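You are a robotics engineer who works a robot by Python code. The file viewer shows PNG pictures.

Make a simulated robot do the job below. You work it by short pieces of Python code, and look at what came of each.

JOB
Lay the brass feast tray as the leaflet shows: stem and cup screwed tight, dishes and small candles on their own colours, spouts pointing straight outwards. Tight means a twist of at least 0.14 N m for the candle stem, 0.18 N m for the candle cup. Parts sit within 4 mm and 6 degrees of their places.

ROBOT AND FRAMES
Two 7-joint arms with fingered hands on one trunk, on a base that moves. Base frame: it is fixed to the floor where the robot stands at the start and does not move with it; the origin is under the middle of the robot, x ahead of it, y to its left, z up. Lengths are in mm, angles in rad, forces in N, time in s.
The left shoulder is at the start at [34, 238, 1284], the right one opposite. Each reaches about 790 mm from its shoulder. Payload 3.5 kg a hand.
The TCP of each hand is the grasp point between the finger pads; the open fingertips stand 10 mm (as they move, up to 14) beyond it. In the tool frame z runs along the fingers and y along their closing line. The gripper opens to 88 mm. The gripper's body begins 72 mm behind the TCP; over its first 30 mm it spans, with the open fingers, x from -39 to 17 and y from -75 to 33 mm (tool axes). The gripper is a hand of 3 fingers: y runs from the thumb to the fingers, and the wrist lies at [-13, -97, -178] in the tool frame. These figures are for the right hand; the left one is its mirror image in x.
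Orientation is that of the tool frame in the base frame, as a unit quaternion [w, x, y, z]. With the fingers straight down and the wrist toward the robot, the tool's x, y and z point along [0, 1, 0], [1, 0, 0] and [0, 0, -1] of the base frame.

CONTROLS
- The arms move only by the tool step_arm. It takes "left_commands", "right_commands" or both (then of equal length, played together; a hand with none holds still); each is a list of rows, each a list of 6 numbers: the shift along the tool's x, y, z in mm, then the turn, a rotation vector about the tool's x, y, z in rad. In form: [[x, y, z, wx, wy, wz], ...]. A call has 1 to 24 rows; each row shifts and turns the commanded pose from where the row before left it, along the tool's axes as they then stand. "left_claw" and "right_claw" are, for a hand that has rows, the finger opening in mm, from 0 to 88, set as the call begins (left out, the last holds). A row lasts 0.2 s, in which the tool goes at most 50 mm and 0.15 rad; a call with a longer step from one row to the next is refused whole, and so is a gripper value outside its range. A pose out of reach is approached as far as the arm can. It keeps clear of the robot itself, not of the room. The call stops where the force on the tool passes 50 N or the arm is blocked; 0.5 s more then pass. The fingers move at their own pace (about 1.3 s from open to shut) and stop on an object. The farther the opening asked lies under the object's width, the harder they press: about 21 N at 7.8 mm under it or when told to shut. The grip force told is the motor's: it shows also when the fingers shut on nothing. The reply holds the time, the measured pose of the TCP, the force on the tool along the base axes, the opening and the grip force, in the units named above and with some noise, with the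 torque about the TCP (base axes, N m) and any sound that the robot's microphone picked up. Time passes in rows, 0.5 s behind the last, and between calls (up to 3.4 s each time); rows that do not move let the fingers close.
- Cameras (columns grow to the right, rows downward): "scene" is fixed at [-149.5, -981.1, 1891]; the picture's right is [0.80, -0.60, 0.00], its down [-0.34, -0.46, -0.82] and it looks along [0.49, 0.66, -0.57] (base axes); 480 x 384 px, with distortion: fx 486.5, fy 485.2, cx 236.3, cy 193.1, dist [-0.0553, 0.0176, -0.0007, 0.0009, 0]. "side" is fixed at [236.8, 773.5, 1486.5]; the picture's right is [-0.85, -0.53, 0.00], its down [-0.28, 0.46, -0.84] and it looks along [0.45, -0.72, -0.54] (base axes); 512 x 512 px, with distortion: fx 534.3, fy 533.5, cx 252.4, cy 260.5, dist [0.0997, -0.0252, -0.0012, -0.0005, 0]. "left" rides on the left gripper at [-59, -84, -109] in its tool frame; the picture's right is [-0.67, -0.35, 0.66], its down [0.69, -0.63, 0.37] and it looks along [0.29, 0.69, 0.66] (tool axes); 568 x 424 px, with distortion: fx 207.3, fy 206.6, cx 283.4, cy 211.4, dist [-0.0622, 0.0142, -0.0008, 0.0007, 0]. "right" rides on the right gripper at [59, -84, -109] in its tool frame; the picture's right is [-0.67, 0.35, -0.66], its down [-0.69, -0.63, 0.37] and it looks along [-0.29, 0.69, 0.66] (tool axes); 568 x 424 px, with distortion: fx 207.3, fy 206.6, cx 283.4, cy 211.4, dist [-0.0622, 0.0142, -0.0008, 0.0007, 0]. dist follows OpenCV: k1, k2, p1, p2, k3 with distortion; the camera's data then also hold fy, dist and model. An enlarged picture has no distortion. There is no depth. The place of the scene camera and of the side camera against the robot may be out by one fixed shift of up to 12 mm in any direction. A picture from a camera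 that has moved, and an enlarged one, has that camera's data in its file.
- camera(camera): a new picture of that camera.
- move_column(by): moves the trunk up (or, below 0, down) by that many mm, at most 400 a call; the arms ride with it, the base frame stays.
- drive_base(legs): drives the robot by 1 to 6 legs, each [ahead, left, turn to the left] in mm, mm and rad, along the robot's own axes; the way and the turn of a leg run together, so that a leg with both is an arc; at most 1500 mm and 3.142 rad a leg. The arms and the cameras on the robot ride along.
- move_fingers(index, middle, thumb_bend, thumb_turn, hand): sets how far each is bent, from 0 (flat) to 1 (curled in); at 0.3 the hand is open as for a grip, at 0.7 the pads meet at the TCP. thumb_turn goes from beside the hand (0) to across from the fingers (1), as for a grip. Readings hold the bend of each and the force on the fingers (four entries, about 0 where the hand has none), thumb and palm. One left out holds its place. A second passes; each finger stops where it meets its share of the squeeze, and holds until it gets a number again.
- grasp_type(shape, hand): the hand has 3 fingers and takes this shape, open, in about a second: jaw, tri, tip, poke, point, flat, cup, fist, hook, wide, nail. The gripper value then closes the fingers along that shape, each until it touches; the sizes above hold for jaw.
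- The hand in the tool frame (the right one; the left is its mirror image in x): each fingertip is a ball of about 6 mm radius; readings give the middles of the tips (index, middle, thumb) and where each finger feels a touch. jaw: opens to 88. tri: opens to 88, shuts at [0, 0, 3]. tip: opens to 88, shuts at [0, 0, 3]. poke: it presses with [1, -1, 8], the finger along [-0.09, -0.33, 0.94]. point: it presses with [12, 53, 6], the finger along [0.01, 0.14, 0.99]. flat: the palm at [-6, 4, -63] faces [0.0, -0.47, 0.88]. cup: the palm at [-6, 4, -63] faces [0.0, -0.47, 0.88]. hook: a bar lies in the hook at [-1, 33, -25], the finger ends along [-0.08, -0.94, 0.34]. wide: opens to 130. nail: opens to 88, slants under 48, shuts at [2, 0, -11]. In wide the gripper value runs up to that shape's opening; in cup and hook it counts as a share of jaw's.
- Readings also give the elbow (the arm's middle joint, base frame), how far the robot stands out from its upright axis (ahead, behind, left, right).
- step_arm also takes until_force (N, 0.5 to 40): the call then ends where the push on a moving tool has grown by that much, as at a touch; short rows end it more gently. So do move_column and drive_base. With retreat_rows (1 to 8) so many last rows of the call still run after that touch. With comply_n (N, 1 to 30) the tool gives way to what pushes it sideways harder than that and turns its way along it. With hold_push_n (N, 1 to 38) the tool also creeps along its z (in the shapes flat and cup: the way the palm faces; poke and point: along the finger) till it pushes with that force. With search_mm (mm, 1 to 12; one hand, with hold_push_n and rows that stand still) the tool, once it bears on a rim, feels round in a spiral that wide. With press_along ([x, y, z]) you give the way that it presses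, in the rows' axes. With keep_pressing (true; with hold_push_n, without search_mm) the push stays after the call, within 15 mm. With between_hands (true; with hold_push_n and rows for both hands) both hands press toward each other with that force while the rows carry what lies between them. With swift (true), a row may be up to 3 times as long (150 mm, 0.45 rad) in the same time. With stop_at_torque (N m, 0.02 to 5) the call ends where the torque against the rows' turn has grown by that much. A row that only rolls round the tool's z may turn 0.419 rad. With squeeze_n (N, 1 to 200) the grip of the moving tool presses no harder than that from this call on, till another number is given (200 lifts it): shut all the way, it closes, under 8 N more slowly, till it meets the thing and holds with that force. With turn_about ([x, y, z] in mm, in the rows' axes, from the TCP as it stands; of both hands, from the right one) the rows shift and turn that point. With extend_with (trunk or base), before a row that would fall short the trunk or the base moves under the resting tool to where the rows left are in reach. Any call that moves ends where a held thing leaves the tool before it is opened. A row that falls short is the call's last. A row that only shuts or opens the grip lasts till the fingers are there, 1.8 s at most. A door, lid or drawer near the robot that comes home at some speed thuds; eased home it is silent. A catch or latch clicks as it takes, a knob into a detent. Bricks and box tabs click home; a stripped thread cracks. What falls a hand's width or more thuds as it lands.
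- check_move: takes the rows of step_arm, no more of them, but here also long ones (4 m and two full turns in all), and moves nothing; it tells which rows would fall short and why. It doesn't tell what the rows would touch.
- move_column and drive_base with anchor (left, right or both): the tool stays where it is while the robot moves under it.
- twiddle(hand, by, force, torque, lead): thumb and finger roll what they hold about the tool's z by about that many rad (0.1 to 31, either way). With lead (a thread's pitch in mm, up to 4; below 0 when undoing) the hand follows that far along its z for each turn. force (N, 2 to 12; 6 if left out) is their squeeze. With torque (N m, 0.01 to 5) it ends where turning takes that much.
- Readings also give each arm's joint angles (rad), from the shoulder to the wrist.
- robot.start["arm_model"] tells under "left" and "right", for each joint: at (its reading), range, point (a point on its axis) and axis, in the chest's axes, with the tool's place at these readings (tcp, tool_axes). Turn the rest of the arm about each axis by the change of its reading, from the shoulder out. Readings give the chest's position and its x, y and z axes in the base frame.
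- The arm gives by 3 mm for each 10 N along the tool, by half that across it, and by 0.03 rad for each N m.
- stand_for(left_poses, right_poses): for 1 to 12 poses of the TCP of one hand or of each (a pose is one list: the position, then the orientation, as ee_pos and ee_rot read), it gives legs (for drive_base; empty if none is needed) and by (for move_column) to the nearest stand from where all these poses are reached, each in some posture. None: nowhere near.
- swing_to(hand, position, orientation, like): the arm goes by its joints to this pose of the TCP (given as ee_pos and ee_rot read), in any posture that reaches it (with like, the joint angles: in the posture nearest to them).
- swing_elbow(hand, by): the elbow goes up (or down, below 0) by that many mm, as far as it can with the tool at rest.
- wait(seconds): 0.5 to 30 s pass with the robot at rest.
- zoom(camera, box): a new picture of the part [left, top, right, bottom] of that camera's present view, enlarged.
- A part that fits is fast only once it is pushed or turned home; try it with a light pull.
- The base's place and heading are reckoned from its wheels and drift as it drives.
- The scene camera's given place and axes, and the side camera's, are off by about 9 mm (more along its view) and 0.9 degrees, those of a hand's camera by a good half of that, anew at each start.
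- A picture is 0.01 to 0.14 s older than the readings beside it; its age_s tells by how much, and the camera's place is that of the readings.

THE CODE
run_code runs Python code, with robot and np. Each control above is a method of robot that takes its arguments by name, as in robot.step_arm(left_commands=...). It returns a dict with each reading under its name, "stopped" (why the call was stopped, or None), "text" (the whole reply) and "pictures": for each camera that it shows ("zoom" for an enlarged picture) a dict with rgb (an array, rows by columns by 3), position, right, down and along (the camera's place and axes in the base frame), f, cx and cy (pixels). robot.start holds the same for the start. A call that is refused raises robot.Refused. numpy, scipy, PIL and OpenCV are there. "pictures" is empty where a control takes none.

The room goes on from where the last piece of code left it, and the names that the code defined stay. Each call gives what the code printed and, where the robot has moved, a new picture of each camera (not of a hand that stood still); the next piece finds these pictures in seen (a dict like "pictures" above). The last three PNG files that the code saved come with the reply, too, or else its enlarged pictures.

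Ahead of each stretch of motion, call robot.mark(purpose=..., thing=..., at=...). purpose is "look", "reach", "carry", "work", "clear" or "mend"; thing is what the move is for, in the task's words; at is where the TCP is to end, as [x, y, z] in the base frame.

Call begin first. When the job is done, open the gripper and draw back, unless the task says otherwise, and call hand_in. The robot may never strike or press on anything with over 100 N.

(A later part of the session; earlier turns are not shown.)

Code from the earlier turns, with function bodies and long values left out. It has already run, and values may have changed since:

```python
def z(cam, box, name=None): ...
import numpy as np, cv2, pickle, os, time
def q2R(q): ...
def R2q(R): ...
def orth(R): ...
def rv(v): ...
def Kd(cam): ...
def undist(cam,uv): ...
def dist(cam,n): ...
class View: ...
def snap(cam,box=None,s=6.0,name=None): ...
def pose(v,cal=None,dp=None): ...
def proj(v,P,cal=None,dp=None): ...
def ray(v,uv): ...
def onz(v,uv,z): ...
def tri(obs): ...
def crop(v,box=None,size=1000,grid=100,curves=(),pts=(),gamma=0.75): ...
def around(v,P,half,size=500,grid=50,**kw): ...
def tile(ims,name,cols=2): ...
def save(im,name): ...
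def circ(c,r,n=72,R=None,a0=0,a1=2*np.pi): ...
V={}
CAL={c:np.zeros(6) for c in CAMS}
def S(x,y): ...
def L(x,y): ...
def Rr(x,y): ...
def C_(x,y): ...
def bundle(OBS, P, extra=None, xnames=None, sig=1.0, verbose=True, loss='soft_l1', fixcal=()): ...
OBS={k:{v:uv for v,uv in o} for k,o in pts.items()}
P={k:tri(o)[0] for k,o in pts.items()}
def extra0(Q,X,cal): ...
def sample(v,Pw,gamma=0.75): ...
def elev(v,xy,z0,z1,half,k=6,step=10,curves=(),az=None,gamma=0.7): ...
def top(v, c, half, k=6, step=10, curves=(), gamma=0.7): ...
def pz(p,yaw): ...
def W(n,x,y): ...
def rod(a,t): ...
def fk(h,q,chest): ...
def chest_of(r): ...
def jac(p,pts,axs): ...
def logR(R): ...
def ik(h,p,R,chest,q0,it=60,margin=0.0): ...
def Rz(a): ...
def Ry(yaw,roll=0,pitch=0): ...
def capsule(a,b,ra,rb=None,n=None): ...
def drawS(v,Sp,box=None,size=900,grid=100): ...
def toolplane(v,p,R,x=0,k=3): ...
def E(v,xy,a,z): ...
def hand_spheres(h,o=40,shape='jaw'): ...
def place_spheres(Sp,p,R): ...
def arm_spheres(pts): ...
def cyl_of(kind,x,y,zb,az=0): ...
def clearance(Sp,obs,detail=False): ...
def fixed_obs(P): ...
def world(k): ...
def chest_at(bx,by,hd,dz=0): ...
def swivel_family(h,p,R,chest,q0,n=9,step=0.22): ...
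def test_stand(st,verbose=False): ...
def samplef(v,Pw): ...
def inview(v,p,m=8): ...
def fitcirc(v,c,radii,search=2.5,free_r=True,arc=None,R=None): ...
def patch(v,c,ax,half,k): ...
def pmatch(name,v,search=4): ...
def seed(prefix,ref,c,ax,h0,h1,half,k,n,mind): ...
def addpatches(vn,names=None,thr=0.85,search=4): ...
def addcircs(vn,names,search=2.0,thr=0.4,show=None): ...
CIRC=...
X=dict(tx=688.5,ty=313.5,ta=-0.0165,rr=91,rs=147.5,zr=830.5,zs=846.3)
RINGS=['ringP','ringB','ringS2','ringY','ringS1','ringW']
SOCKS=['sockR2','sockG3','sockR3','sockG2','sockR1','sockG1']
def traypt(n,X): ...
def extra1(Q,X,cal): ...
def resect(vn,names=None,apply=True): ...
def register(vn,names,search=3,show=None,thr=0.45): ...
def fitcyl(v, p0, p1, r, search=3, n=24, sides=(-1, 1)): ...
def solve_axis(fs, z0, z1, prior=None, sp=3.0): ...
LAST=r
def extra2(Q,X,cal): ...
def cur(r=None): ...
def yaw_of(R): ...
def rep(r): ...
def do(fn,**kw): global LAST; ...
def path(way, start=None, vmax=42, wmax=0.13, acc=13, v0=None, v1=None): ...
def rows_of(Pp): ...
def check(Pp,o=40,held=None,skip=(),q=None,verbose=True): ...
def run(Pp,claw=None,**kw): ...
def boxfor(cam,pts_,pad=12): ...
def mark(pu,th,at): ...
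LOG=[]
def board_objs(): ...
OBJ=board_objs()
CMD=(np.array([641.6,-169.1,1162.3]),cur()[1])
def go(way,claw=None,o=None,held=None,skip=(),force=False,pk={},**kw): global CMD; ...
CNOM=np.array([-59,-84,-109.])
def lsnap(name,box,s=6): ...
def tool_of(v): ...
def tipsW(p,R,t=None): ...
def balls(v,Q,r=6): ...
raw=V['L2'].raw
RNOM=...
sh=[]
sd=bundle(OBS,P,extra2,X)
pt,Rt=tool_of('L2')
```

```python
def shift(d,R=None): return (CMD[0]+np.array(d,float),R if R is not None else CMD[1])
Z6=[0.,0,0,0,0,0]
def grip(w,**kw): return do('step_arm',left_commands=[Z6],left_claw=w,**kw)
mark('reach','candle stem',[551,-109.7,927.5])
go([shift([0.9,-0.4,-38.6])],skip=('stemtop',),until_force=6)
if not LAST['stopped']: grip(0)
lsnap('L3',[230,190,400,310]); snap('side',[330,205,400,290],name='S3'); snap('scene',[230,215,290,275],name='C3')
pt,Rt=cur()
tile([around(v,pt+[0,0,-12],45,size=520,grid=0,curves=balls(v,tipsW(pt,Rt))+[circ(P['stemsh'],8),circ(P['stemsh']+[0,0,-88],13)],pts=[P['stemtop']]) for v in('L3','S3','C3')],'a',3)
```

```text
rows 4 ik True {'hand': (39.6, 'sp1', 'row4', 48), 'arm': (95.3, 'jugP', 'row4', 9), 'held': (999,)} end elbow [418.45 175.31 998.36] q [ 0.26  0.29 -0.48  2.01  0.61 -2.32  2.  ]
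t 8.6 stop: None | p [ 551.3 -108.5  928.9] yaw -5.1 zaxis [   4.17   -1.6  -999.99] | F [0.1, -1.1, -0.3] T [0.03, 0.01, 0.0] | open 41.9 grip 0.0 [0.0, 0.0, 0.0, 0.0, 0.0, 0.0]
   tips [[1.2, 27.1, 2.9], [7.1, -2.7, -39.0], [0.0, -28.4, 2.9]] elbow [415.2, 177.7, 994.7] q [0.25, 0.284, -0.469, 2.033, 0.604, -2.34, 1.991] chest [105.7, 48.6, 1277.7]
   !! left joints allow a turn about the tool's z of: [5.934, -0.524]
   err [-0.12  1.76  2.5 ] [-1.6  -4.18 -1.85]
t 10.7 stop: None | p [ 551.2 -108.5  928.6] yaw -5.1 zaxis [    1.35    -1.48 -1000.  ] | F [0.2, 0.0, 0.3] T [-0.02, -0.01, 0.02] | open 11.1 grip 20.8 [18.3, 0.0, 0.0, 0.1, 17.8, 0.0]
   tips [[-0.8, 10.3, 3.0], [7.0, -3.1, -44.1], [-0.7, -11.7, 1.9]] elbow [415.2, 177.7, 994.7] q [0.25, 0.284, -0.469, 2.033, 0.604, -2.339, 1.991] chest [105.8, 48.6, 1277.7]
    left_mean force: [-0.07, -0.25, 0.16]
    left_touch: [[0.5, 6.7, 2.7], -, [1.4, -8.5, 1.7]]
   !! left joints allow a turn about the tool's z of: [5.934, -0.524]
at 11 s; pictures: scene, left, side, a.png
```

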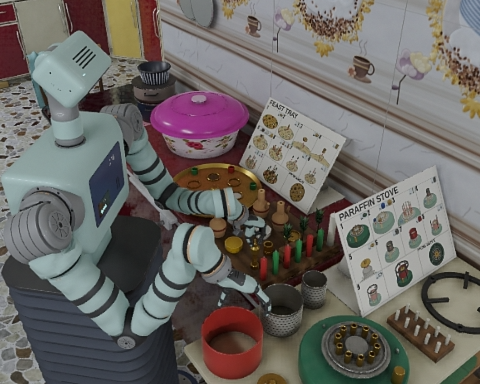

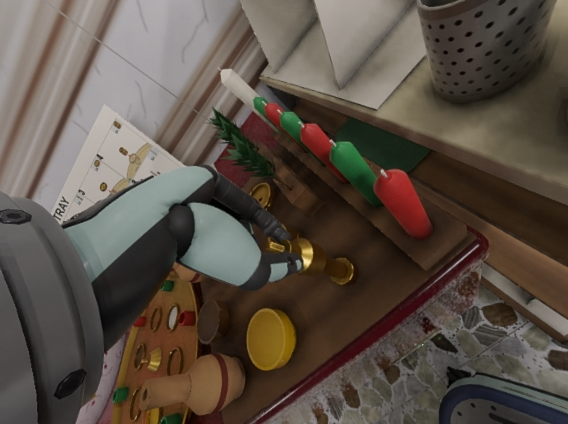

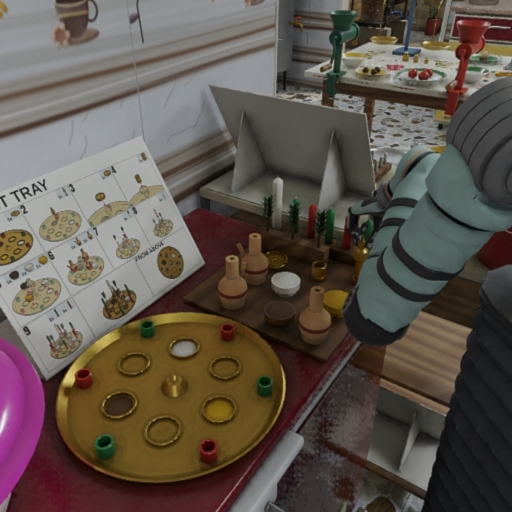

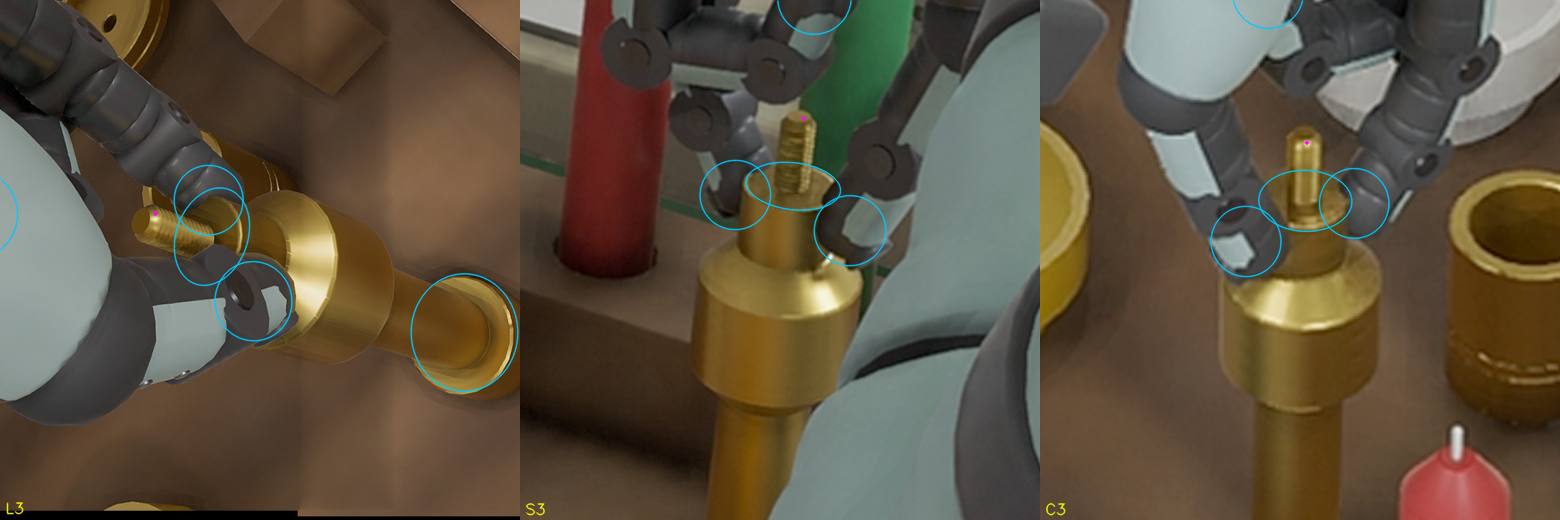

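```python
lsnap('L3',[130,170,400,424])
register('L3',['pan','dY','dB','jugP','sockR1','sockG1','sockR2','sockG3','ringW','ringP','ringB'],3,thr=0.4)
pt,Rt=tool_of('L3'); print('tool',pt,Rt[:,2]*1000,'read',cur()[0],'cmd',CMD[0])
def measure(views,a0,a1,segs,search=2.5,show=True,iters=2,minin=0.35):
    # a0,a1: two points on the axis; segs: (h0,h1,r) measured from a0 along the axis
    a0=np.array(a0,float); a1=np.array(a1,float); pri=np.r_[a0[:2],a1[:2]]
    for it in range(iters):
        u=(a1-a0)/np.linalg.norm(a1-a0); fs=[]
        for v in views:
            for sg in (segs[v] if isinstance(segs,dict) else segs):
                h0,h1,r_=sg[:3]; f=fitcyl(v,a0+u*h0,a0+u*h1,r_,search if it==0 else 1.0,sides=sg[3] if len(sg)>3 else (-1,1))
                if f is None: continue
                good=f['inl']>minin and abs(f['dr'])<0.5
                if it==iters-1 and show: print('  ',v,sg,'off',f['off'],'dr %.2f inl %.2f'%(f['dr'],f['inl']),'' if good else 'X')
                if good: fs.append(f)
        b0,b1,res=solve_axis(fs,a0[2],a1[2],pri); a0[:2]=b0; a1[:2]=b1
    u=(a1-a0)/np.linalg.norm(a1-a0)
    if show: print('   axis',a0,a1,'tilt mrad',u[:2]*1000,'res',np.abs(res).max().round(1))
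    return a0,a1
def lathe(a0,a1,prof):
    u=(a1-a0)/np.linalg.norm(a1-a0); e=np.cross(u,[0,1,0]); e/=np.linalg.norm(e); R=np.c_[e,np.cross(u,e),u]
    return [circ(a0+u*h,r,R=R) for r,h in prof]
STEMP=[(13,0),(13,13.5),(14,63.5),(14,81),(8,101),(3,113)]
zb=P['stemsh'][2]-101
a0,a1=measure(['S3','C3','L3'],[551.1,-109.7,zb],[551.3,-108.3,zb+101],{'S3':[(65,80,14,(-1,)),(20,45,8,(-1,))],'C3':[(65,80,14),(20,48,8),(2,12,13)],'L3':[(65,80,14),(25,42,8),(2,12,13)]})
print('in tool',(a0-pt)@Rt,(a1-pt)@Rt)
tile([elev(v,a0,815,960,28,k=5.5,curves=lathe(a0,a1,STEMP)) for v in('S3','C3','L3')],'a',3)
```

```text
L3 n,med,max,dp: 8 0.19 0.3 [-0.09 -0.69 -0.02] [ 0.47 -0.16 -0.32] ['pan', 'dY', 'dB', 'jugP', 'sockR1', 'ringW', 'ringP', 'ringB']
tool [ 551.17 -108.7   928.47] [    1.26    -1.15 -1000.  ] read [ 551.2 -108.5  928.6] cmd [ 551.42 -110.26  926.4 ]
   S3 (65, 80, 14, (-1,)) off [0.04 0.12] dr 0.00 inl 0.79 
   S3 (20, 45, 8, (-1,)) off [ 0.29 -0.36] dr 0.00 inl 0.75 
   C3 (65, 80, 14) off [ 0.08 -0.06] dr -0.08 inl 0.92 
   C3 (20, 48, 8) off [-0.25  0.4 ] dr -0.43 inl 0.94 
   C3 (2, 12, 13) off [0.2  0.38] dr -0.26 inl 0.60 
   L3 (65, 80, 14) off [ 0.2 -0.1] dr -0.11 inl 0.79 
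   L3 (25, 42, 8) off [-0.01  0.01] dr 0.01 inl 0.90 
   L3 (2, 12, 13) off [ 1.15 -0.42] dr -0.03 inl 0.56 
   axis [ 550.21 -110.42  830.07] [ 551.13 -107.95  931.07] tilt mrad [ 9.1  24.44] res 8.1
in tool [-1.7  -0.94 98.4 ] [ 0.74 -0.11 -2.6 ]
at 11 s; pictures: a.png
```

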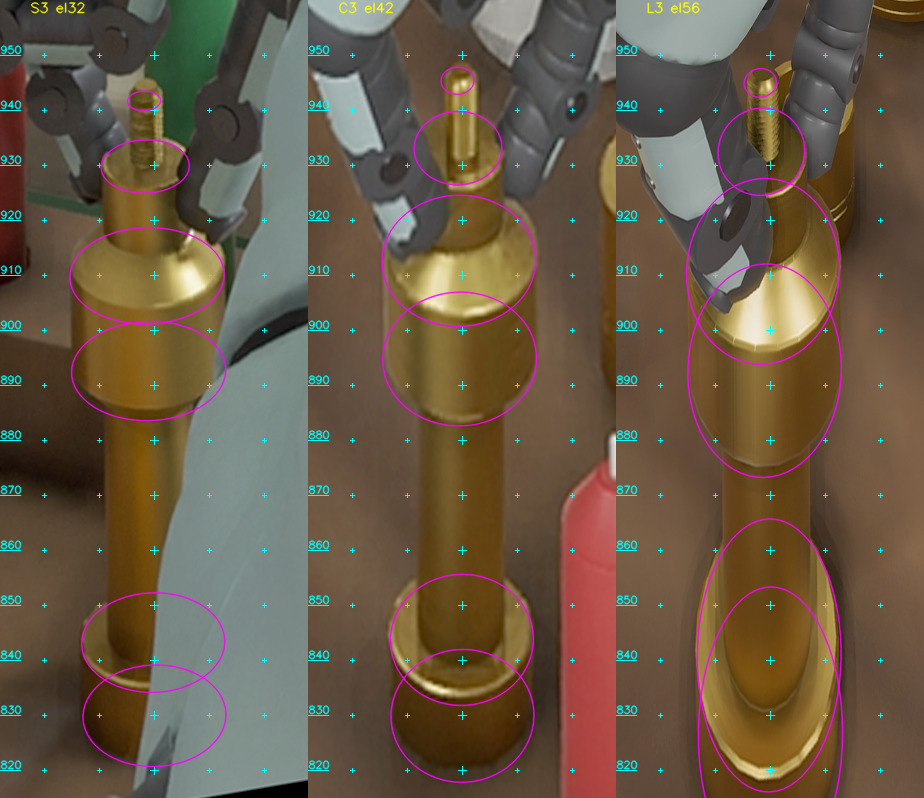

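```python
OBJ.pop('stemtop'); OBJ['boss']=[(X['tx'],X['ty'],22,825,842),(X['tx'],X['ty'],3,842,854)]
def heldS(prof): return np.vstack([capsule([0,0,a],[0,0,b],r) for a,b,r in prof])
HS=heldS([(15,30,14),(30,85,8),(84,86,13)])
mark('carry','candle stem',[X['tx'],X['ty'],945])
go([([551.4,-110,1015],None,50),([X['tx'],X['ty'],1020],None,60),([X['tx']+0.5,X['ty']-0.5,960],Ry(35))],o=12,held=HS,pk=dict(vmax=38,acc=10))
```

```text
rows 19 ik True {'hand': (44.4, 'sp1', 'row0', 47), 'arm': (95.8, 'jugP', 'row0', 9), 'held': (7.0, 'boss', 'row19', 17)} end elbow [ 348.4   357.76 1026.56] q [-0.3   0.47  0.69  2.1   0.79 -2.02  1.52]
t 15.7 stop: None | p [685.5 319.4 961.7] yaw 34.8 zaxis [   -2.7     -0.85 -1000.  ] | F [-1.1, 0.8, -2.3] T [0.02, 0.0, -0.02] | open 10.5 grip 21.1 [17.7, 0.0, 0.0, 0.0, 17.2, 0.0]
   tips [[-0.8, 10.3, 3.0], [7.0, -2.6, -50.2], [1.0, -10.8, 2.9]] elbow [347.7, 339.9, 1017.7] q [-0.255, 0.412, 0.742, 2.112, 0.773, -2.054, 1.45] chest [107.0, 50.5, 1277.5]
    left_touch: [[-0.4, 7.4, 3.3], -, [0.1, -8.0, 2.0]]
   !! left joints allow a turn about the tool's z of: [5.411, -2.443]
   err [-0.83  0.26  1.7 ] [-0.85  2.7  -3.15]
at 16 s; pictures: scene, left, side
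```

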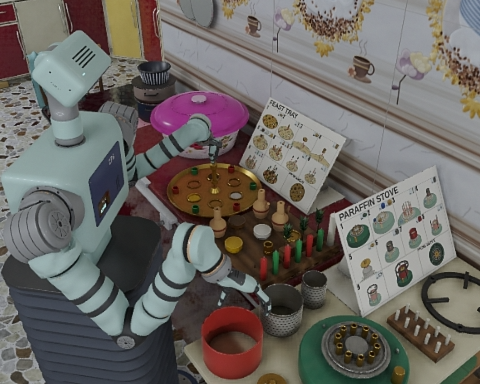

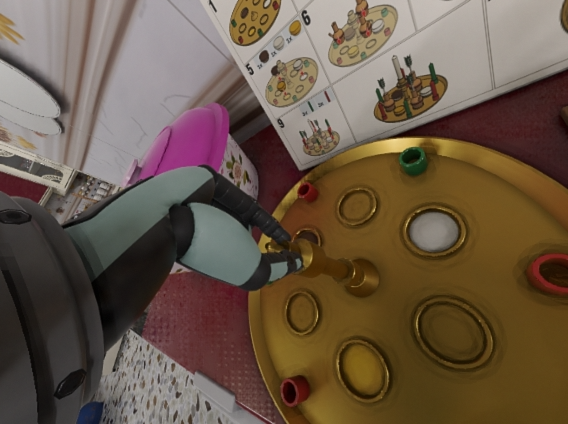

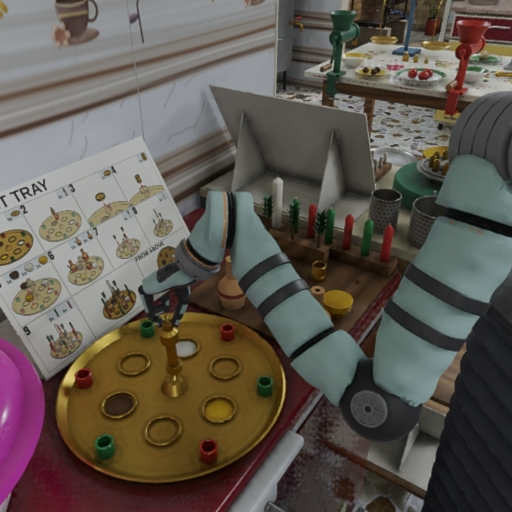

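```python
lsnap('L4',[250,20,568,424]); snap('side',[130,315,215,400],name='S4'); snap('scene',[175,140,255,204],name='C4')
sh=[]
register('L4',['sockG1','sockR2','sockR3','ringW','ringP','ringS1','ringY','ringS2'],3,sh,thr=0.4)
CIRC['boss']=[12.1]; P['boss']=np.array([X['tx'],X['ty'],843.3]); OBS['boss']={}
for v in('S0','L0','L2','L3'): print(v,addcircs(v,['boss'],2,0.3,sh))
tile(sh,'b',6)
def extra2(Q,X,cal): return extra1(Q,X,cal)+[(Q['boss'][0]-X['tx'])/.05,(Q['boss'][1]-X['ty'])/.05,(Q['stemsh'][0]-Q['stemtop'][0])/.05,(Q['stemsh'][1]-Q['stemtop'][1])/.05]
sd=bundle(OBS,P,extra2,X); print(X,P['boss'],P['stud'],P['stemsh'])
pt,Rt=tool_of('L4'); print('tool',pt,Rt[:,2]*1000,'read',cur()[0],'cmd',CMD[0])
a0=pt+Rt@[-1,-0.5,98.4]; a1=pt+Rt@[0.5,-0.3,-2.6]
tile([elev(v,P['boss'],820,980,30,k=5.5,curves=lathe(a0,a1,STEMP)+[circ(P['boss'],12)]) for v in('S4','C4','L4')],'a',3)
```

```text
L4 n,med,max,dp: 17 0.2 0.8 [ 1.07  0.48 -0.23] [ 0.45  2.13 -0.27] ['sockG1', 'sockR2', 'sockR3', 'ringW', 'ringP', 'ringS1', 'ringY', 'ringS2']
S0 {'boss': (array([-0.72,  0.45,  0.  ]), array([12.2]), np.float64(0.64), np.True_)}
L0 {'boss': (array([-0.56, -0.34,  0.  ]), array([12.17]), np.float64(0.62), np.True_)}
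L2 {'boss': (array([-0.22, -0.51,  0.  ]), array([12.02]), np.float64(0.74), np.True_)}
L3 {'boss': (array([-0.23, -0.66,  0.  ]), array([12.]), np.float64(0.7), np.True_)}
cost 30.7 n 978
scene [11.01 -0.3  17.06] [ -6.31 -17.21  -5.72] sd [2.71 2.34 2.94] [0.72 1.9  1.36]
side [-4.14  6.5   4.46] [ -6.52 -12.78  -9.14] sd [1.75 2.19 1.98] [0.61 1.93 1.27]
left [ 1.09 -1.34 -0.12] [-2.97  6.23  2.15] sd [1.71 1.17 1.72] [1.59 1.05 1.52]
right [ 0.41 -0.3  -0.41] [-0.37  1.03 -1.01] sd [3.06 3.35 3.05] [4.07 2.61 4.1 ]
C0 58 rms 0.51 dp [-0. -0. -0.] [-0.  0. -0.] []
C2 1 rms 0.51 dp [0. 0. 0.] [ 0. -0.  0.] []
L0 60 rms 1.09 dp [-2.37  5.04  0.2 ] [ 1.45 -0.02 11.49] []
L1 25 rms 1.14 dp [ 0.76  0.15 -0.24] [-0.46 -0.58  0.01] []
L1b 12 rms 0.15 dp [-0.68 -0.1  -0.81] [-0.79  1.35  1.18] []
L2 17 rms 0.22 dp [-0.03  0.24  0.01] [-0.46  0.12 -0.38] []
L3 9 rms 0.22 dp [-0.09 -0.38  0.19] [ 0.04 -0.28 -0.07] []
L4 17 rms 0.19 dp [ 0.06  0.1  -0.07] [ 0.13  0.82 -0.31] []
R0 39 rms 1.01 dp [3.85 3.59 0.01] [-0.09 -0.01  2.22] []
S0 70 rms 0.88 dp [ 0. -0.  0.] [-0. -0. -0.] []
S2 1 rms 0.34 dp [-0.  0. -0.] [0. 0. 0.] []
{'tx': np.float64(685.3358747677659), 'ty': np.float64(318.6910327528094), 'ta': np.float64(-0.014847825999751256), 'rr': np.float64(90.09384023344141), 'rs': np.float64(147.16900886492937), 'zr': np.float64(833.1448226738331), 'zs': np.float64(849.2594428694334)} [685.32 318.69 843.58] [685.33 318.69 853.37] [ 550.85 -110.    931.57]
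tool [685.71 319.4  961.32] [  -4.63   -1.42 -999.99] read [685.5 319.4 961.7] cmd [686.33 319.14 960.  ]
at 16 s; pictures: b.png, a.png
```

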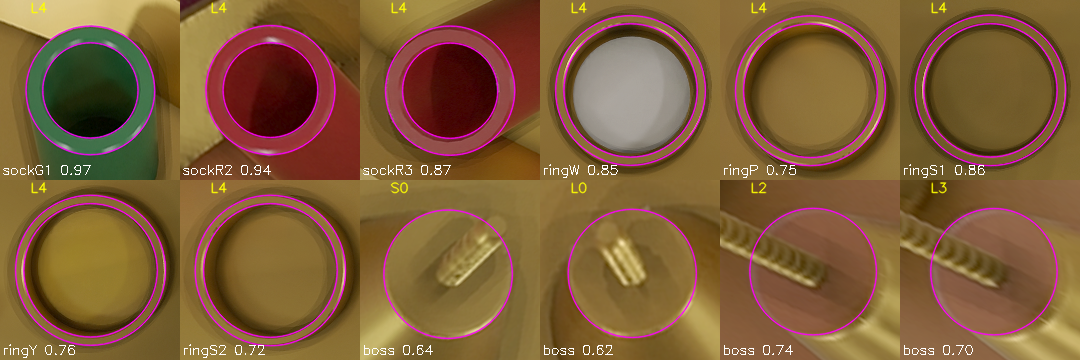

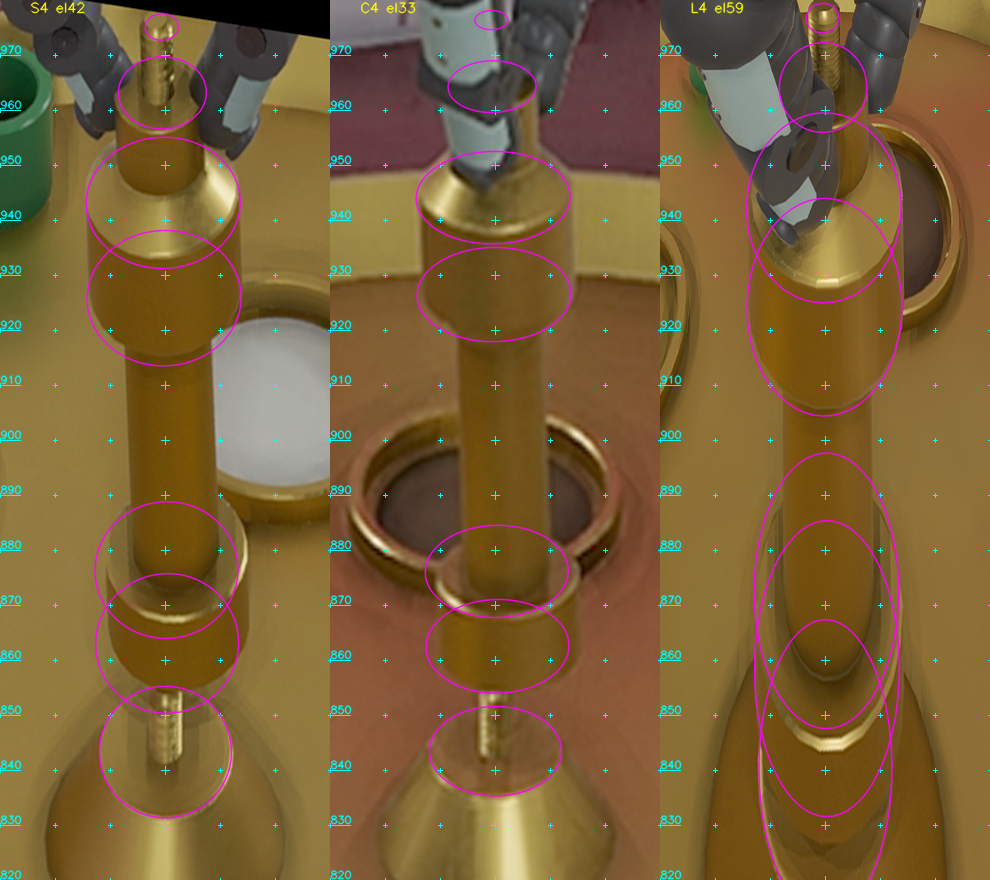

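```python
segs={'S4':[(65,79,13.9),(22,52,7.9),(1,12,12.9)],'C4':[(65,79,13.9),(22,54,7.9),(1,12,12.9)],'L4':[(65,79,13.9),(28,42,7.9),(0,12,12.9)]}
a0,a1=measure(['S4','C4','L4'],a0+[0,-3,0],a1,segs,search=3)
u=(a1-a0)/101
for v in('S4','C4','L4'):
    for h,r_,arc in((13.3,12.9,(110,250)),(81,13.9,(120,240))):
        f=fitcirc(v,a0+u*h,[r_],2.5,free_r=False,arc=arc); print(v,h,f[0]-(a0+u*h),f[2])
print('in tool',(a0-pt)@Rt,(a1-pt)@Rt)
tile([elev(v,P['boss'],820,980,30,k=5.5,curves=lathe(a0,a1,STEMP)+[circ(P['boss'],12)]) for v in('S4','C4','L4')],'a',3)
```

```text
S4 (65, 79, 13.9) off [-0.02  0.02] dr -0.02 inl 0.98 
   S4 (22, 52, 7.9) off [-0.01  0.01] dr -0.01 inl 0.92 
   S4 (1, 12, 12.9) off [ 0.04 -0.07] dr -0.03 inl 0.85 
   C4 (65, 79, 13.9) off [0.36 0.02] dr -0.17 inl 0.90 
   C4 (22, 54, 7.9) off [1.6  0.19] dr -0.32 inl 0.67 
   C4 (1, 12, 12.9) off [1.3  0.88] dr -0.52 inl 0.77 X
   L4 (65, 79, 13.9) off [-0.08 -0.11] dr 0.10 inl 0.88 
   L4 (28, 42, 7.9) off [-0.04 -0.07] dr 0.04 inl 0.92 
   L4 (0, 12, 12.9) off [-0.39  0.22] dr -0.17 inl 0.60 
   axis [684.9  315.49 862.92] [685.8  320.06 963.92] tilt mrad [ 8.83 45.2 ] res 6.5
S4 13.3 [ 1.34 -0.88  0.  ] 0.9285714285714286
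S4 81 [ 1.25 -0.66  0.  ] 0.9
C4 13.3 [1.17 0.96 0.  ] 0.9571428571428572
C4 81 [1.49 2.73 0.  ] 0.7571428571428571
L4 13.3 [0.23 0.64 0.  ] 0.9571428571428572
L4 81 [0.34 1.68 0.  ] 0.9142857142857143
in tool [-2.9  -2.43 98.41] [ 0.5   0.44 -2.6 ]
at 16 s; pictures: a.png
```

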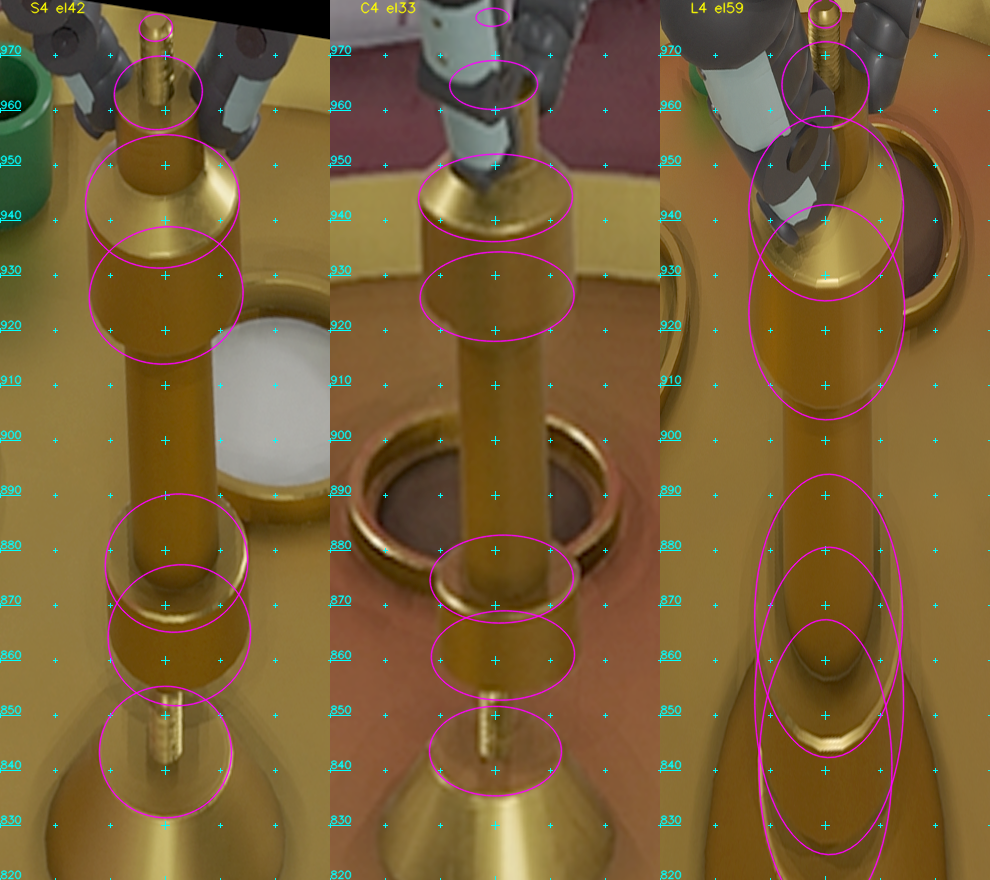

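```python
def upright(u):
    u=u/np.linalg.norm(u); a=np.cross(u,[0,0,1]); return rv(a/max(np.linalg.norm(a),1e-9)*np.arcsin(np.linalg.norm(a)))
def aim(a0,a1,target,pt,frac=1.0):
    # commanded pose that sets the held axis upright with a0 at target
    Rc=upright(a1-a0); Rc=rv(logR(Rc)*frac); pn=np.array(target)+Rc@(pt-a0); return CMD[0]+pn-pt,Rc@CMD[1]
a0=a0+[0.15,-0.1,1.2]; a1=a1+[0.1,0,1.2]
tgt=np.array([X['tx'],X['ty'],858.0])
go([aim(a0,a1,tgt,pt)],o=12,pk=dict(vmax=8,acc=4))
lsnap('L5',[280,130,540,410]); snap('side',[130,315,215,400],name='S5'); snap('scene',[175,140,255,204],name='C5')
register('L5',['sockG1','sockR2','sockR3','ringW','ringP','ringS1','ringY','ringS2'],3,thr=0.4)
pt,Rt=tool_of('L5'); print('tool',pt,Rt[:,2]*1000,'read',cur()[0],'cmd',CMD[0])
segs={'S5':segs['S4'],'L5':segs['L4']}
a0,a1=measure(['S5','L5'],tgt,tgt+[0,0,101],segs,search=2)
u=(a1-a0)/101
for v in('S5','C5','L5'):
    for h,r_,arc in((13.3,12.9,(110,250)),):
        f=fitcirc(v,a0+u*h,[r_],2.5,free_r=False,arc=arc); print(v,h,f[0]-(a0+u*h),f[2])
tile([elev(v,P['boss'],820,980,30,k=5.5,curves=lathe(a0,a1,STEMP)+[circ(P['boss'],12)]) for v in('S5','C5','L5')],'a',3)
```

```text
rows 2 ik True {'hand': (91.1, 'boss', 'row2', 18), 'arm': (193.2, 'sockG2', 'row2', 6), 'held': (999,)} end elbow [ 345.46  341.35 1014.59] q [-0.26  0.41  0.68  2.1   0.68 -2.02  1.46]
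t 16.6 stop: None | p [686.3 319.5 954.8] yaw 34.9 zaxis [   8.86   47.27 -998.84] | F [0.2, -0.2, -1.7] T [0.04, -0.02, 0.01] | open 10.2 grip 21.0 [15.9, 0.0, 0.1, 0.0, 16.3, 0.0]
   tips [[-0.8, 10.3, 3.0], [7.0, -2.6, -50.2], [-4.2, -11.0, 1.9]] elbow [345.3, 343.7, 1016.4] q [-0.271, 0.408, 0.696, 2.114, 0.691, -2.019, 1.454] chest [107.0, 50.5, 1277.5]
    left_touch: [[-0.2, 7.1, 3.0], -, [-2.3, -8.2, 1.5]]
   !! left joints allow a turn about the tool's z of: [5.411, -2.443]
   err [0.5  1.56 0.84] [ 1.1  -0.46 -1.39]
L5 n,med,max,dp: 8 0.1 0.2 [-0.41 -0.13  0.53] [-1.81  1.44 -0.27] ['sockG1', 'sockR2', 'sockR3', 'ringW', 'ringP', 'ringS1', 'ringY', 'ringS2']
tool [685.5  319.21 955.92] [   8.26   45.44 -998.93] read [686.3 319.5 954.8] cmd [685.8  317.94 953.96]
   S5 (65, 79, 13.9) off [-0.02  0.06] dr -0.05 inl 0.79 
   S5 (22, 52, 7.9) off [ 0.01 -0.01] dr -0.06 inl 0.92 
   S5 (1, 12, 12.9) off [-0.02 -0.  ] dr -0.11 inl 0.79 
   L5 (65, 79, 13.9) off [ 0.41 -0.45] dr 0.09 inl 0.88 
   L5 (28, 42, 7.9) off [-0.23 -0.74] dr -0.12 inl 0.58 
   L5 (0, 12, 12.9) off [ 0.01 -0.01] dr 0.05 inl 0.44 
   axis [685.68 320.07 858.  ] [686.46 317.34 959.  ] tilt mrad [  7.65 -27.02] res 6.3
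S5 13.3 [ 2.53 -2.84  0.  ] 0.9857142857142858
C5 13.3 [ 2.38 -2.54  0.  ] 1.0
L5 13.3 [ 3.01 -2.41  0.  ] 0.8428571428571429
at 17 s; pictures: scene, left, side, a.png
```

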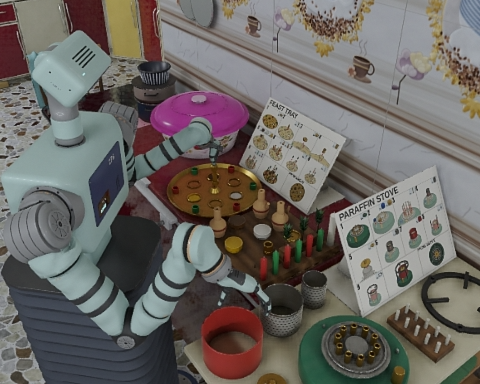

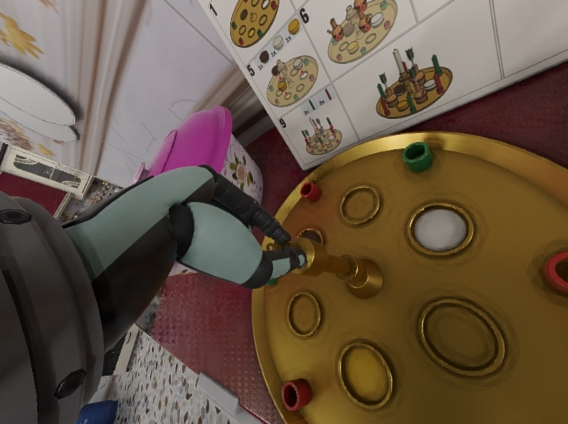

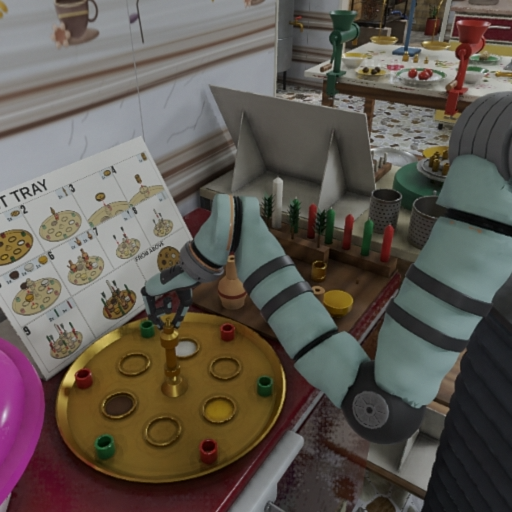

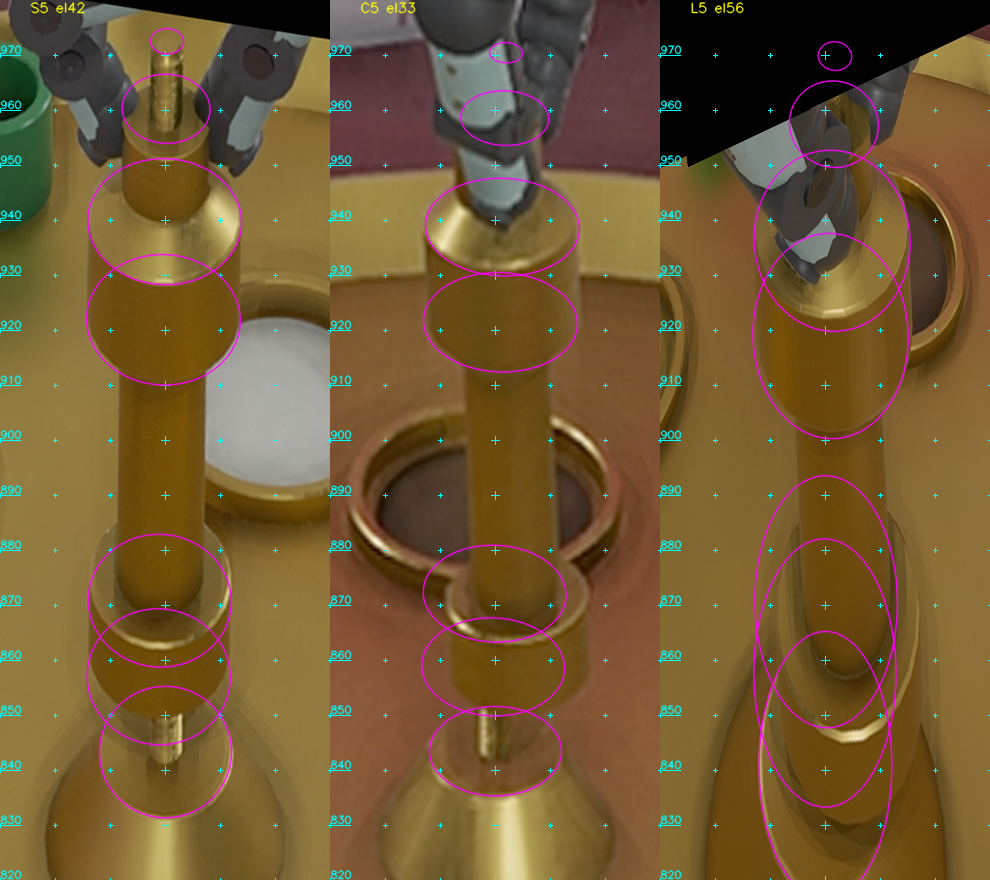

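```python
def circ3d(views,c,r,arc=None,search=3,R=None,minin=0.45,show=True):
    c=np.array(c,float); r=list(np.atleast_1d(r))
    for it in range(3):
        A=np.eye(3)*1e-3; b=c*1e-3; info=[]
        for v in views:
            f=fitcirc(v,c,r,search if it==0 else 1.0,free_r=False,arc=arc[v] if isinstance(arc,dict) else arc,R=R)
            if f is None: continue
            C,Rc=pose(V[v]); d=(f[0]-C)/np.linalg.norm(f[0]-C); w=1/max(0.12,0.6*((c-C)@Rc[:,2])/V[v].f)**2*(f[2]>minin)
            M=(np.eye(3)-np.outer(d,d))*w; A+=M; b+=M@f[0]; info.append((v,f[0],d,f[2]))
        c=np.linalg.solve(A,b)
    if show: print('   circ',r,c,[(v,round(float(np.linalg.norm(np.cross(q-c,d))),2),round(float(i),2)) for v,q,d,i in info])
    return c
f0=circ3d(['S5','C5','L5'],[688.2,317.2,871.3],12.85,(110,250))
f1=circ3d(['S5','C5','L5'],[686.5,317.8,940],13.9,(120,240))
u=(f1-f0)/np.linalg.norm(f1-f0); a0=f0-13.3*u; a1=a0+101*u; print(a0,a1,u*1000)
a0,a1=measure(['S5','L5'],a0,a1,segs,search=1)
print('in tool',(a0-pt)@Rt,(a1-pt)@Rt)
tile([elev(v,P['boss'],820,980,30,k=5.5,curves=lathe(a0,a1,STEMP)+[circ(P['boss'],12)]) for v in('S5','C5','L5')],'a',3)
```

```text
circ [np.float64(12.85)] [688.54 317.07 871.44] [('S5', 0.35, 0.99), ('C5', 0.41, 1.0), ('L5', 0.23, 0.83)]
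   circ [np.float64(13.9)] [685.65 318.43 939.97] [('S5', 0.22, 0.84), ('C5', 0.27, 0.69), ('L5', 0.15, 0.93)]
[689.1  316.81 858.16] [684.85 318.81 959.05] [-42.06  19.8  998.92]
   S5 (65, 79, 13.9) off [-0.08  0.06] dr -0.06 inl 0.79 
   S5 (22, 52, 7.9) off [ 0.06 -0.03] dr -0.01 inl 0.94 
   S5 (1, 12, 12.9) off [ 0.01 -0.03] dr -0.01 inl 0.85 
   L5 (65, 79, 13.9) off [-0.06 -0.11] dr 0.01 inl 0.92 
   L5 (28, 42, 7.9) off [ 0.11 -0.02] dr -0.01 inl 0.94 
   L5 (0, 12, 12.9) off [-0.76  0.58] dr -0.24 inl 0.60 
   axis [689.02 316.57 858.16] [685.58 318.27 959.05] tilt mrad [-33.98  16.86] res 6.6
in tool [-7.36 -1.83 97.57] [-0.71 -0.36 -3.16]
at 17 s; pictures: a.png
```

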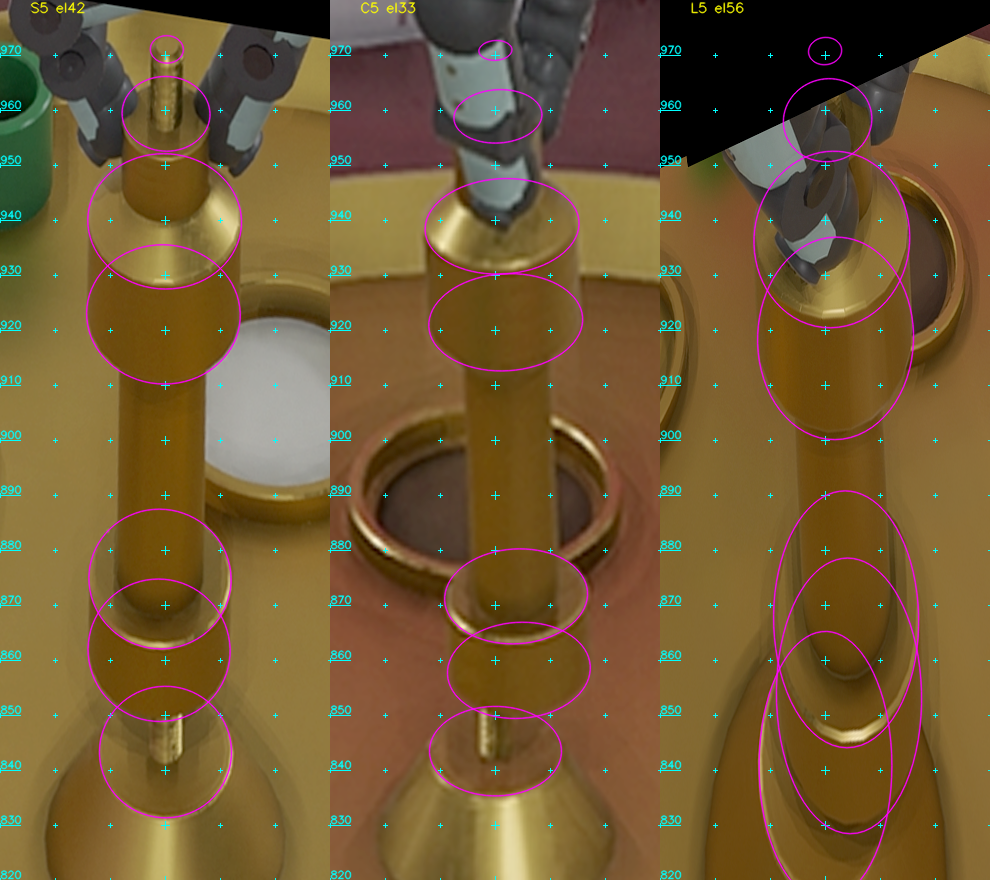

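```python
Rn=upright(-np.array([0.010,0.007,-1.0])).T@Ry(35)
Rn=rv(np.cross([0,0,-1.],[0.010,0.007,-1.0]))@Ry(35); print(Rn[:,2]*1000)
Pp=path([(CMD[0]+[0,0.6,0],Rn)],start=CMD,vmax=4,wmax=0.02); Pp+= [Pp[-1]]*3
run(Pp,claw=0,squeeze_n=10); CMD=Pp[-1]
def look_stem(i):
    global pt,Rt,a0,a1
    L_,S_,Cc='L%d'%i,'S%d'%i,'C%d'%i
    lsnap(L_,[270,135,500,400]); snap('side',[130,315,215,400],name=S_); snap('scene',[175,140,255,204],name=Cc)
    register(L_,['sockG1','sockR2','sockR3','ringW','ringP','ringS1','ringY','ringS2'],3,thr=0.4)
    pt,Rt=tool_of(L_); print('tool',pt,Rt[:,2]*1000,'read',cur()[0],'cmd',CMD[0])
    f0=circ3d([S_,Cc,L_],[X['tx']+1,X['ty']-1,pt[2]-84.5],12.85,(110,250),search=5)
    f1=circ3d([S_,Cc,L_],[pt[0],pt[1],pt[2]-16],13.9,(120,240))
    u=(f1-f0)/np.linalg.norm(f1-f0); a0=f0-13.3*u; a1=a0+101*u; print('foot-stud',a0-[X['tx'],X['ty'],855.4],'top',a1-[X['tx'],X['ty'],855.4],u*1000,'in tool',(a0-pt)@Rt,(a1-pt)@Rt)
    tile([elev(v,P['boss'],820,980,30,k=5.5,curves=lathe(a0,a1,STEMP)+[circ(P['boss'],12)]) for v in(S_,Cc,L_)],'a',3)
look_stem(6)
```

```text
[  10.      7.   -999.93]
t 17.8 stop: stopped in row 4 (left hand): the held thing left the tool; the commanded pose is now the measured one | p [684.9 319.8 957.1] yaw 34.8 zaxis [  12.73   11.4  -999.85] | F [-0.7, 0.3, 0.0] T [-0.01, 0.0, -0.04] | open 0.1 grip 5.8 [0.0, 0.1, 0.0, 0.1, 0.0, 0.0]
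   tips [[-0.7, 4.5, 3.3], [6.8, -2.9, -40.4], [0.9, -5.8, 2.9]] elbow [343.7, 344.6, 1017.6] q [-0.279, 0.414, 0.714, 2.117, 0.735, -2.014, 1.463] chest [106.8, 50.2, 1277.0]
   !! left joints allow a turn about the tool's z of: [5.411, -2.443]
   !! stopped in row 4 (left hand): the held thing left the tool; the commanded pose is now the measured one
   err [-0.9   1.26  3.14] [ 4.44 -2.7  -3.14]
L6 n,med,max,dp: 8 0.3 0.4 [-0.01 -0.11  0.65] [-1.52 -0.41  0.79] ['sockG1', 'sockR2', 'sockR3', 'ringW', 'ringP', 'ringS1', 'ringY', 'ringS2']
tool [684.76 318.5  957.54] [  12.83   11.54 -999.85] read [684.9 319.8 957.1] cmd [685.8  318.54 953.96]
   circ [np.float64(12.85)] [686.34 317.69 873.04] [('S6', 0.86, 0.03), ('C6', 1.32, 0.16), ('L6', 0.76, 0.2)]
   circ [np.float64(13.9)] [684.76 318.5  941.54] [('S6', 0.7, 0.14), ('C6', 1.86, 0.0), ('L6', 1.28, 0.31)]
foot-stud [ 1.31 -1.16  4.35] top [ -1.02   0.04 105.31] [-23.04  11.81 999.66] in tool [-2.08 -0.68 97.79] [ 0.45 -0.18 -3.17]
at 18 s; pictures: scene, left, side, a.png
```

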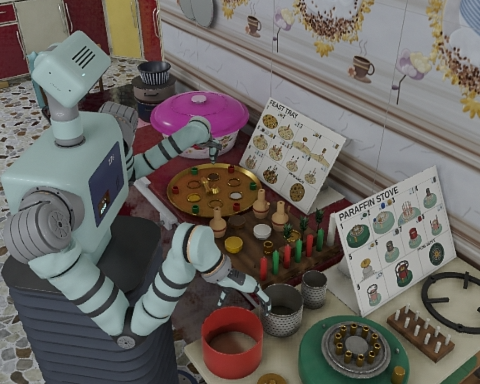

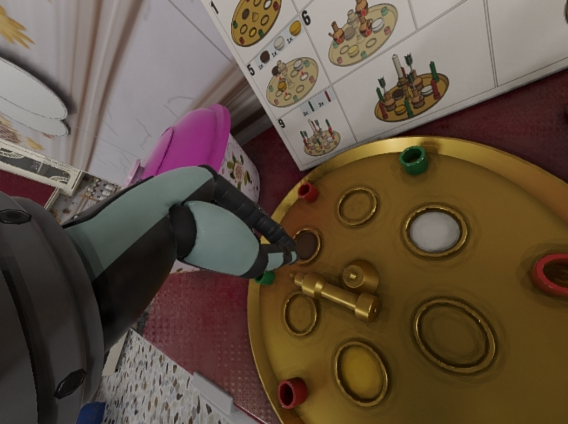

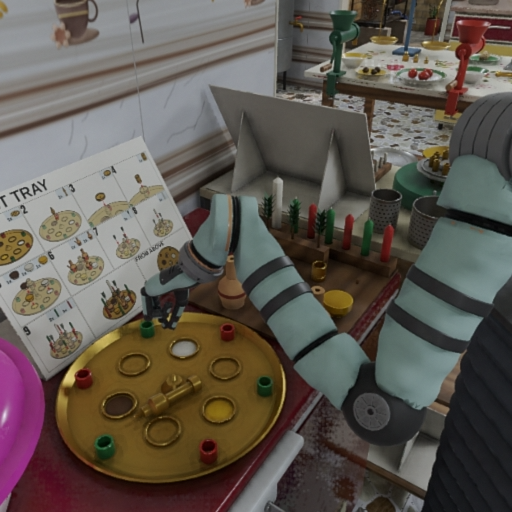

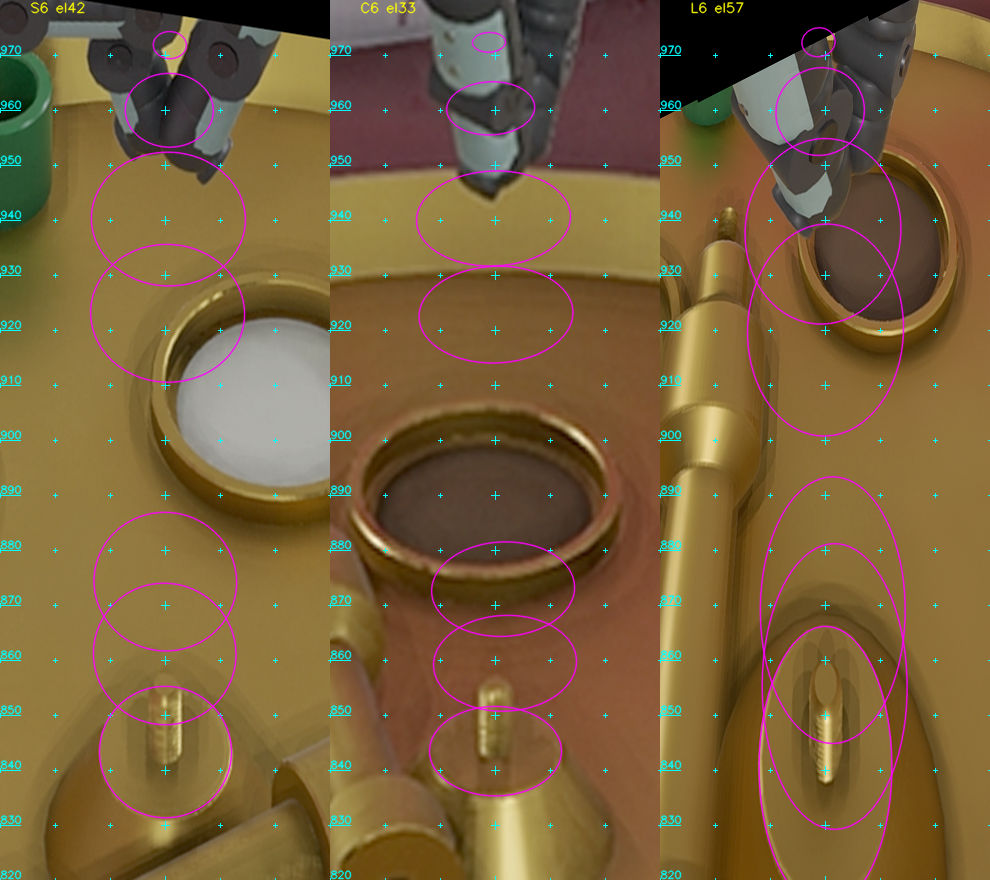

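```python
CMD=cur()
lsnap('L7',[245,135,510,424]); snap('side',[50,310,290,480],name='S7'); snap('scene',[165,150,260,220],name='C7')
register('L7',['sockG1','sockR2','sockR3','ringW','ringP','ringS1','ringY','ringS2'],3,thr=0.4)
o=addcircs('S7',RINGS+SOCKS)
for n in o: print(n,o[n][0],o[n][2]); 
for n in RINGS+SOCKS: OBS[n].pop('S7',None)
c=[670,345,841]
tile([top(v,c,90,k=4,step=20) for v in('S7','L7')]+[top('C7',c,90,k=4,step=20)],'a',2)
```

```text
L7 n,med,max,dp: 8 0.16 0.2 [ 0.2  -0.07  0.52] [-1.48  0.42  1.01] ['sockG1', 'sockR2', 'sockR3', 'ringW', 'ringP', 'ringS1', 'ringY', 'ringS2']
ringP [0.06 0.11 0.  ] 0.81
ringB [-0.02  0.15  0.  ] 0.79
ringS2 [-0.08  0.15  0.  ] 0.82
ringY [0.02 0.14 0.  ] 0.84
ringS1 [-0.01  0.14  0.  ] 0.89
ringW [-0.02  0.13  0.  ] 0.83
sockR2 [-0.11  0.17  0.  ] 0.93
sockG3 [-0.11  0.17  0.  ] 0.94
sockR3 [-0.09  0.2   0.  ] 0.96
sockG2 [-0.05  0.2   0.  ] 0.86
sockR1 [-0.05  0.13  0.  ] 0.99
sockG1 [0.04 0.15 0.  ] 0.84
at 18 s; pictures: a.png
```

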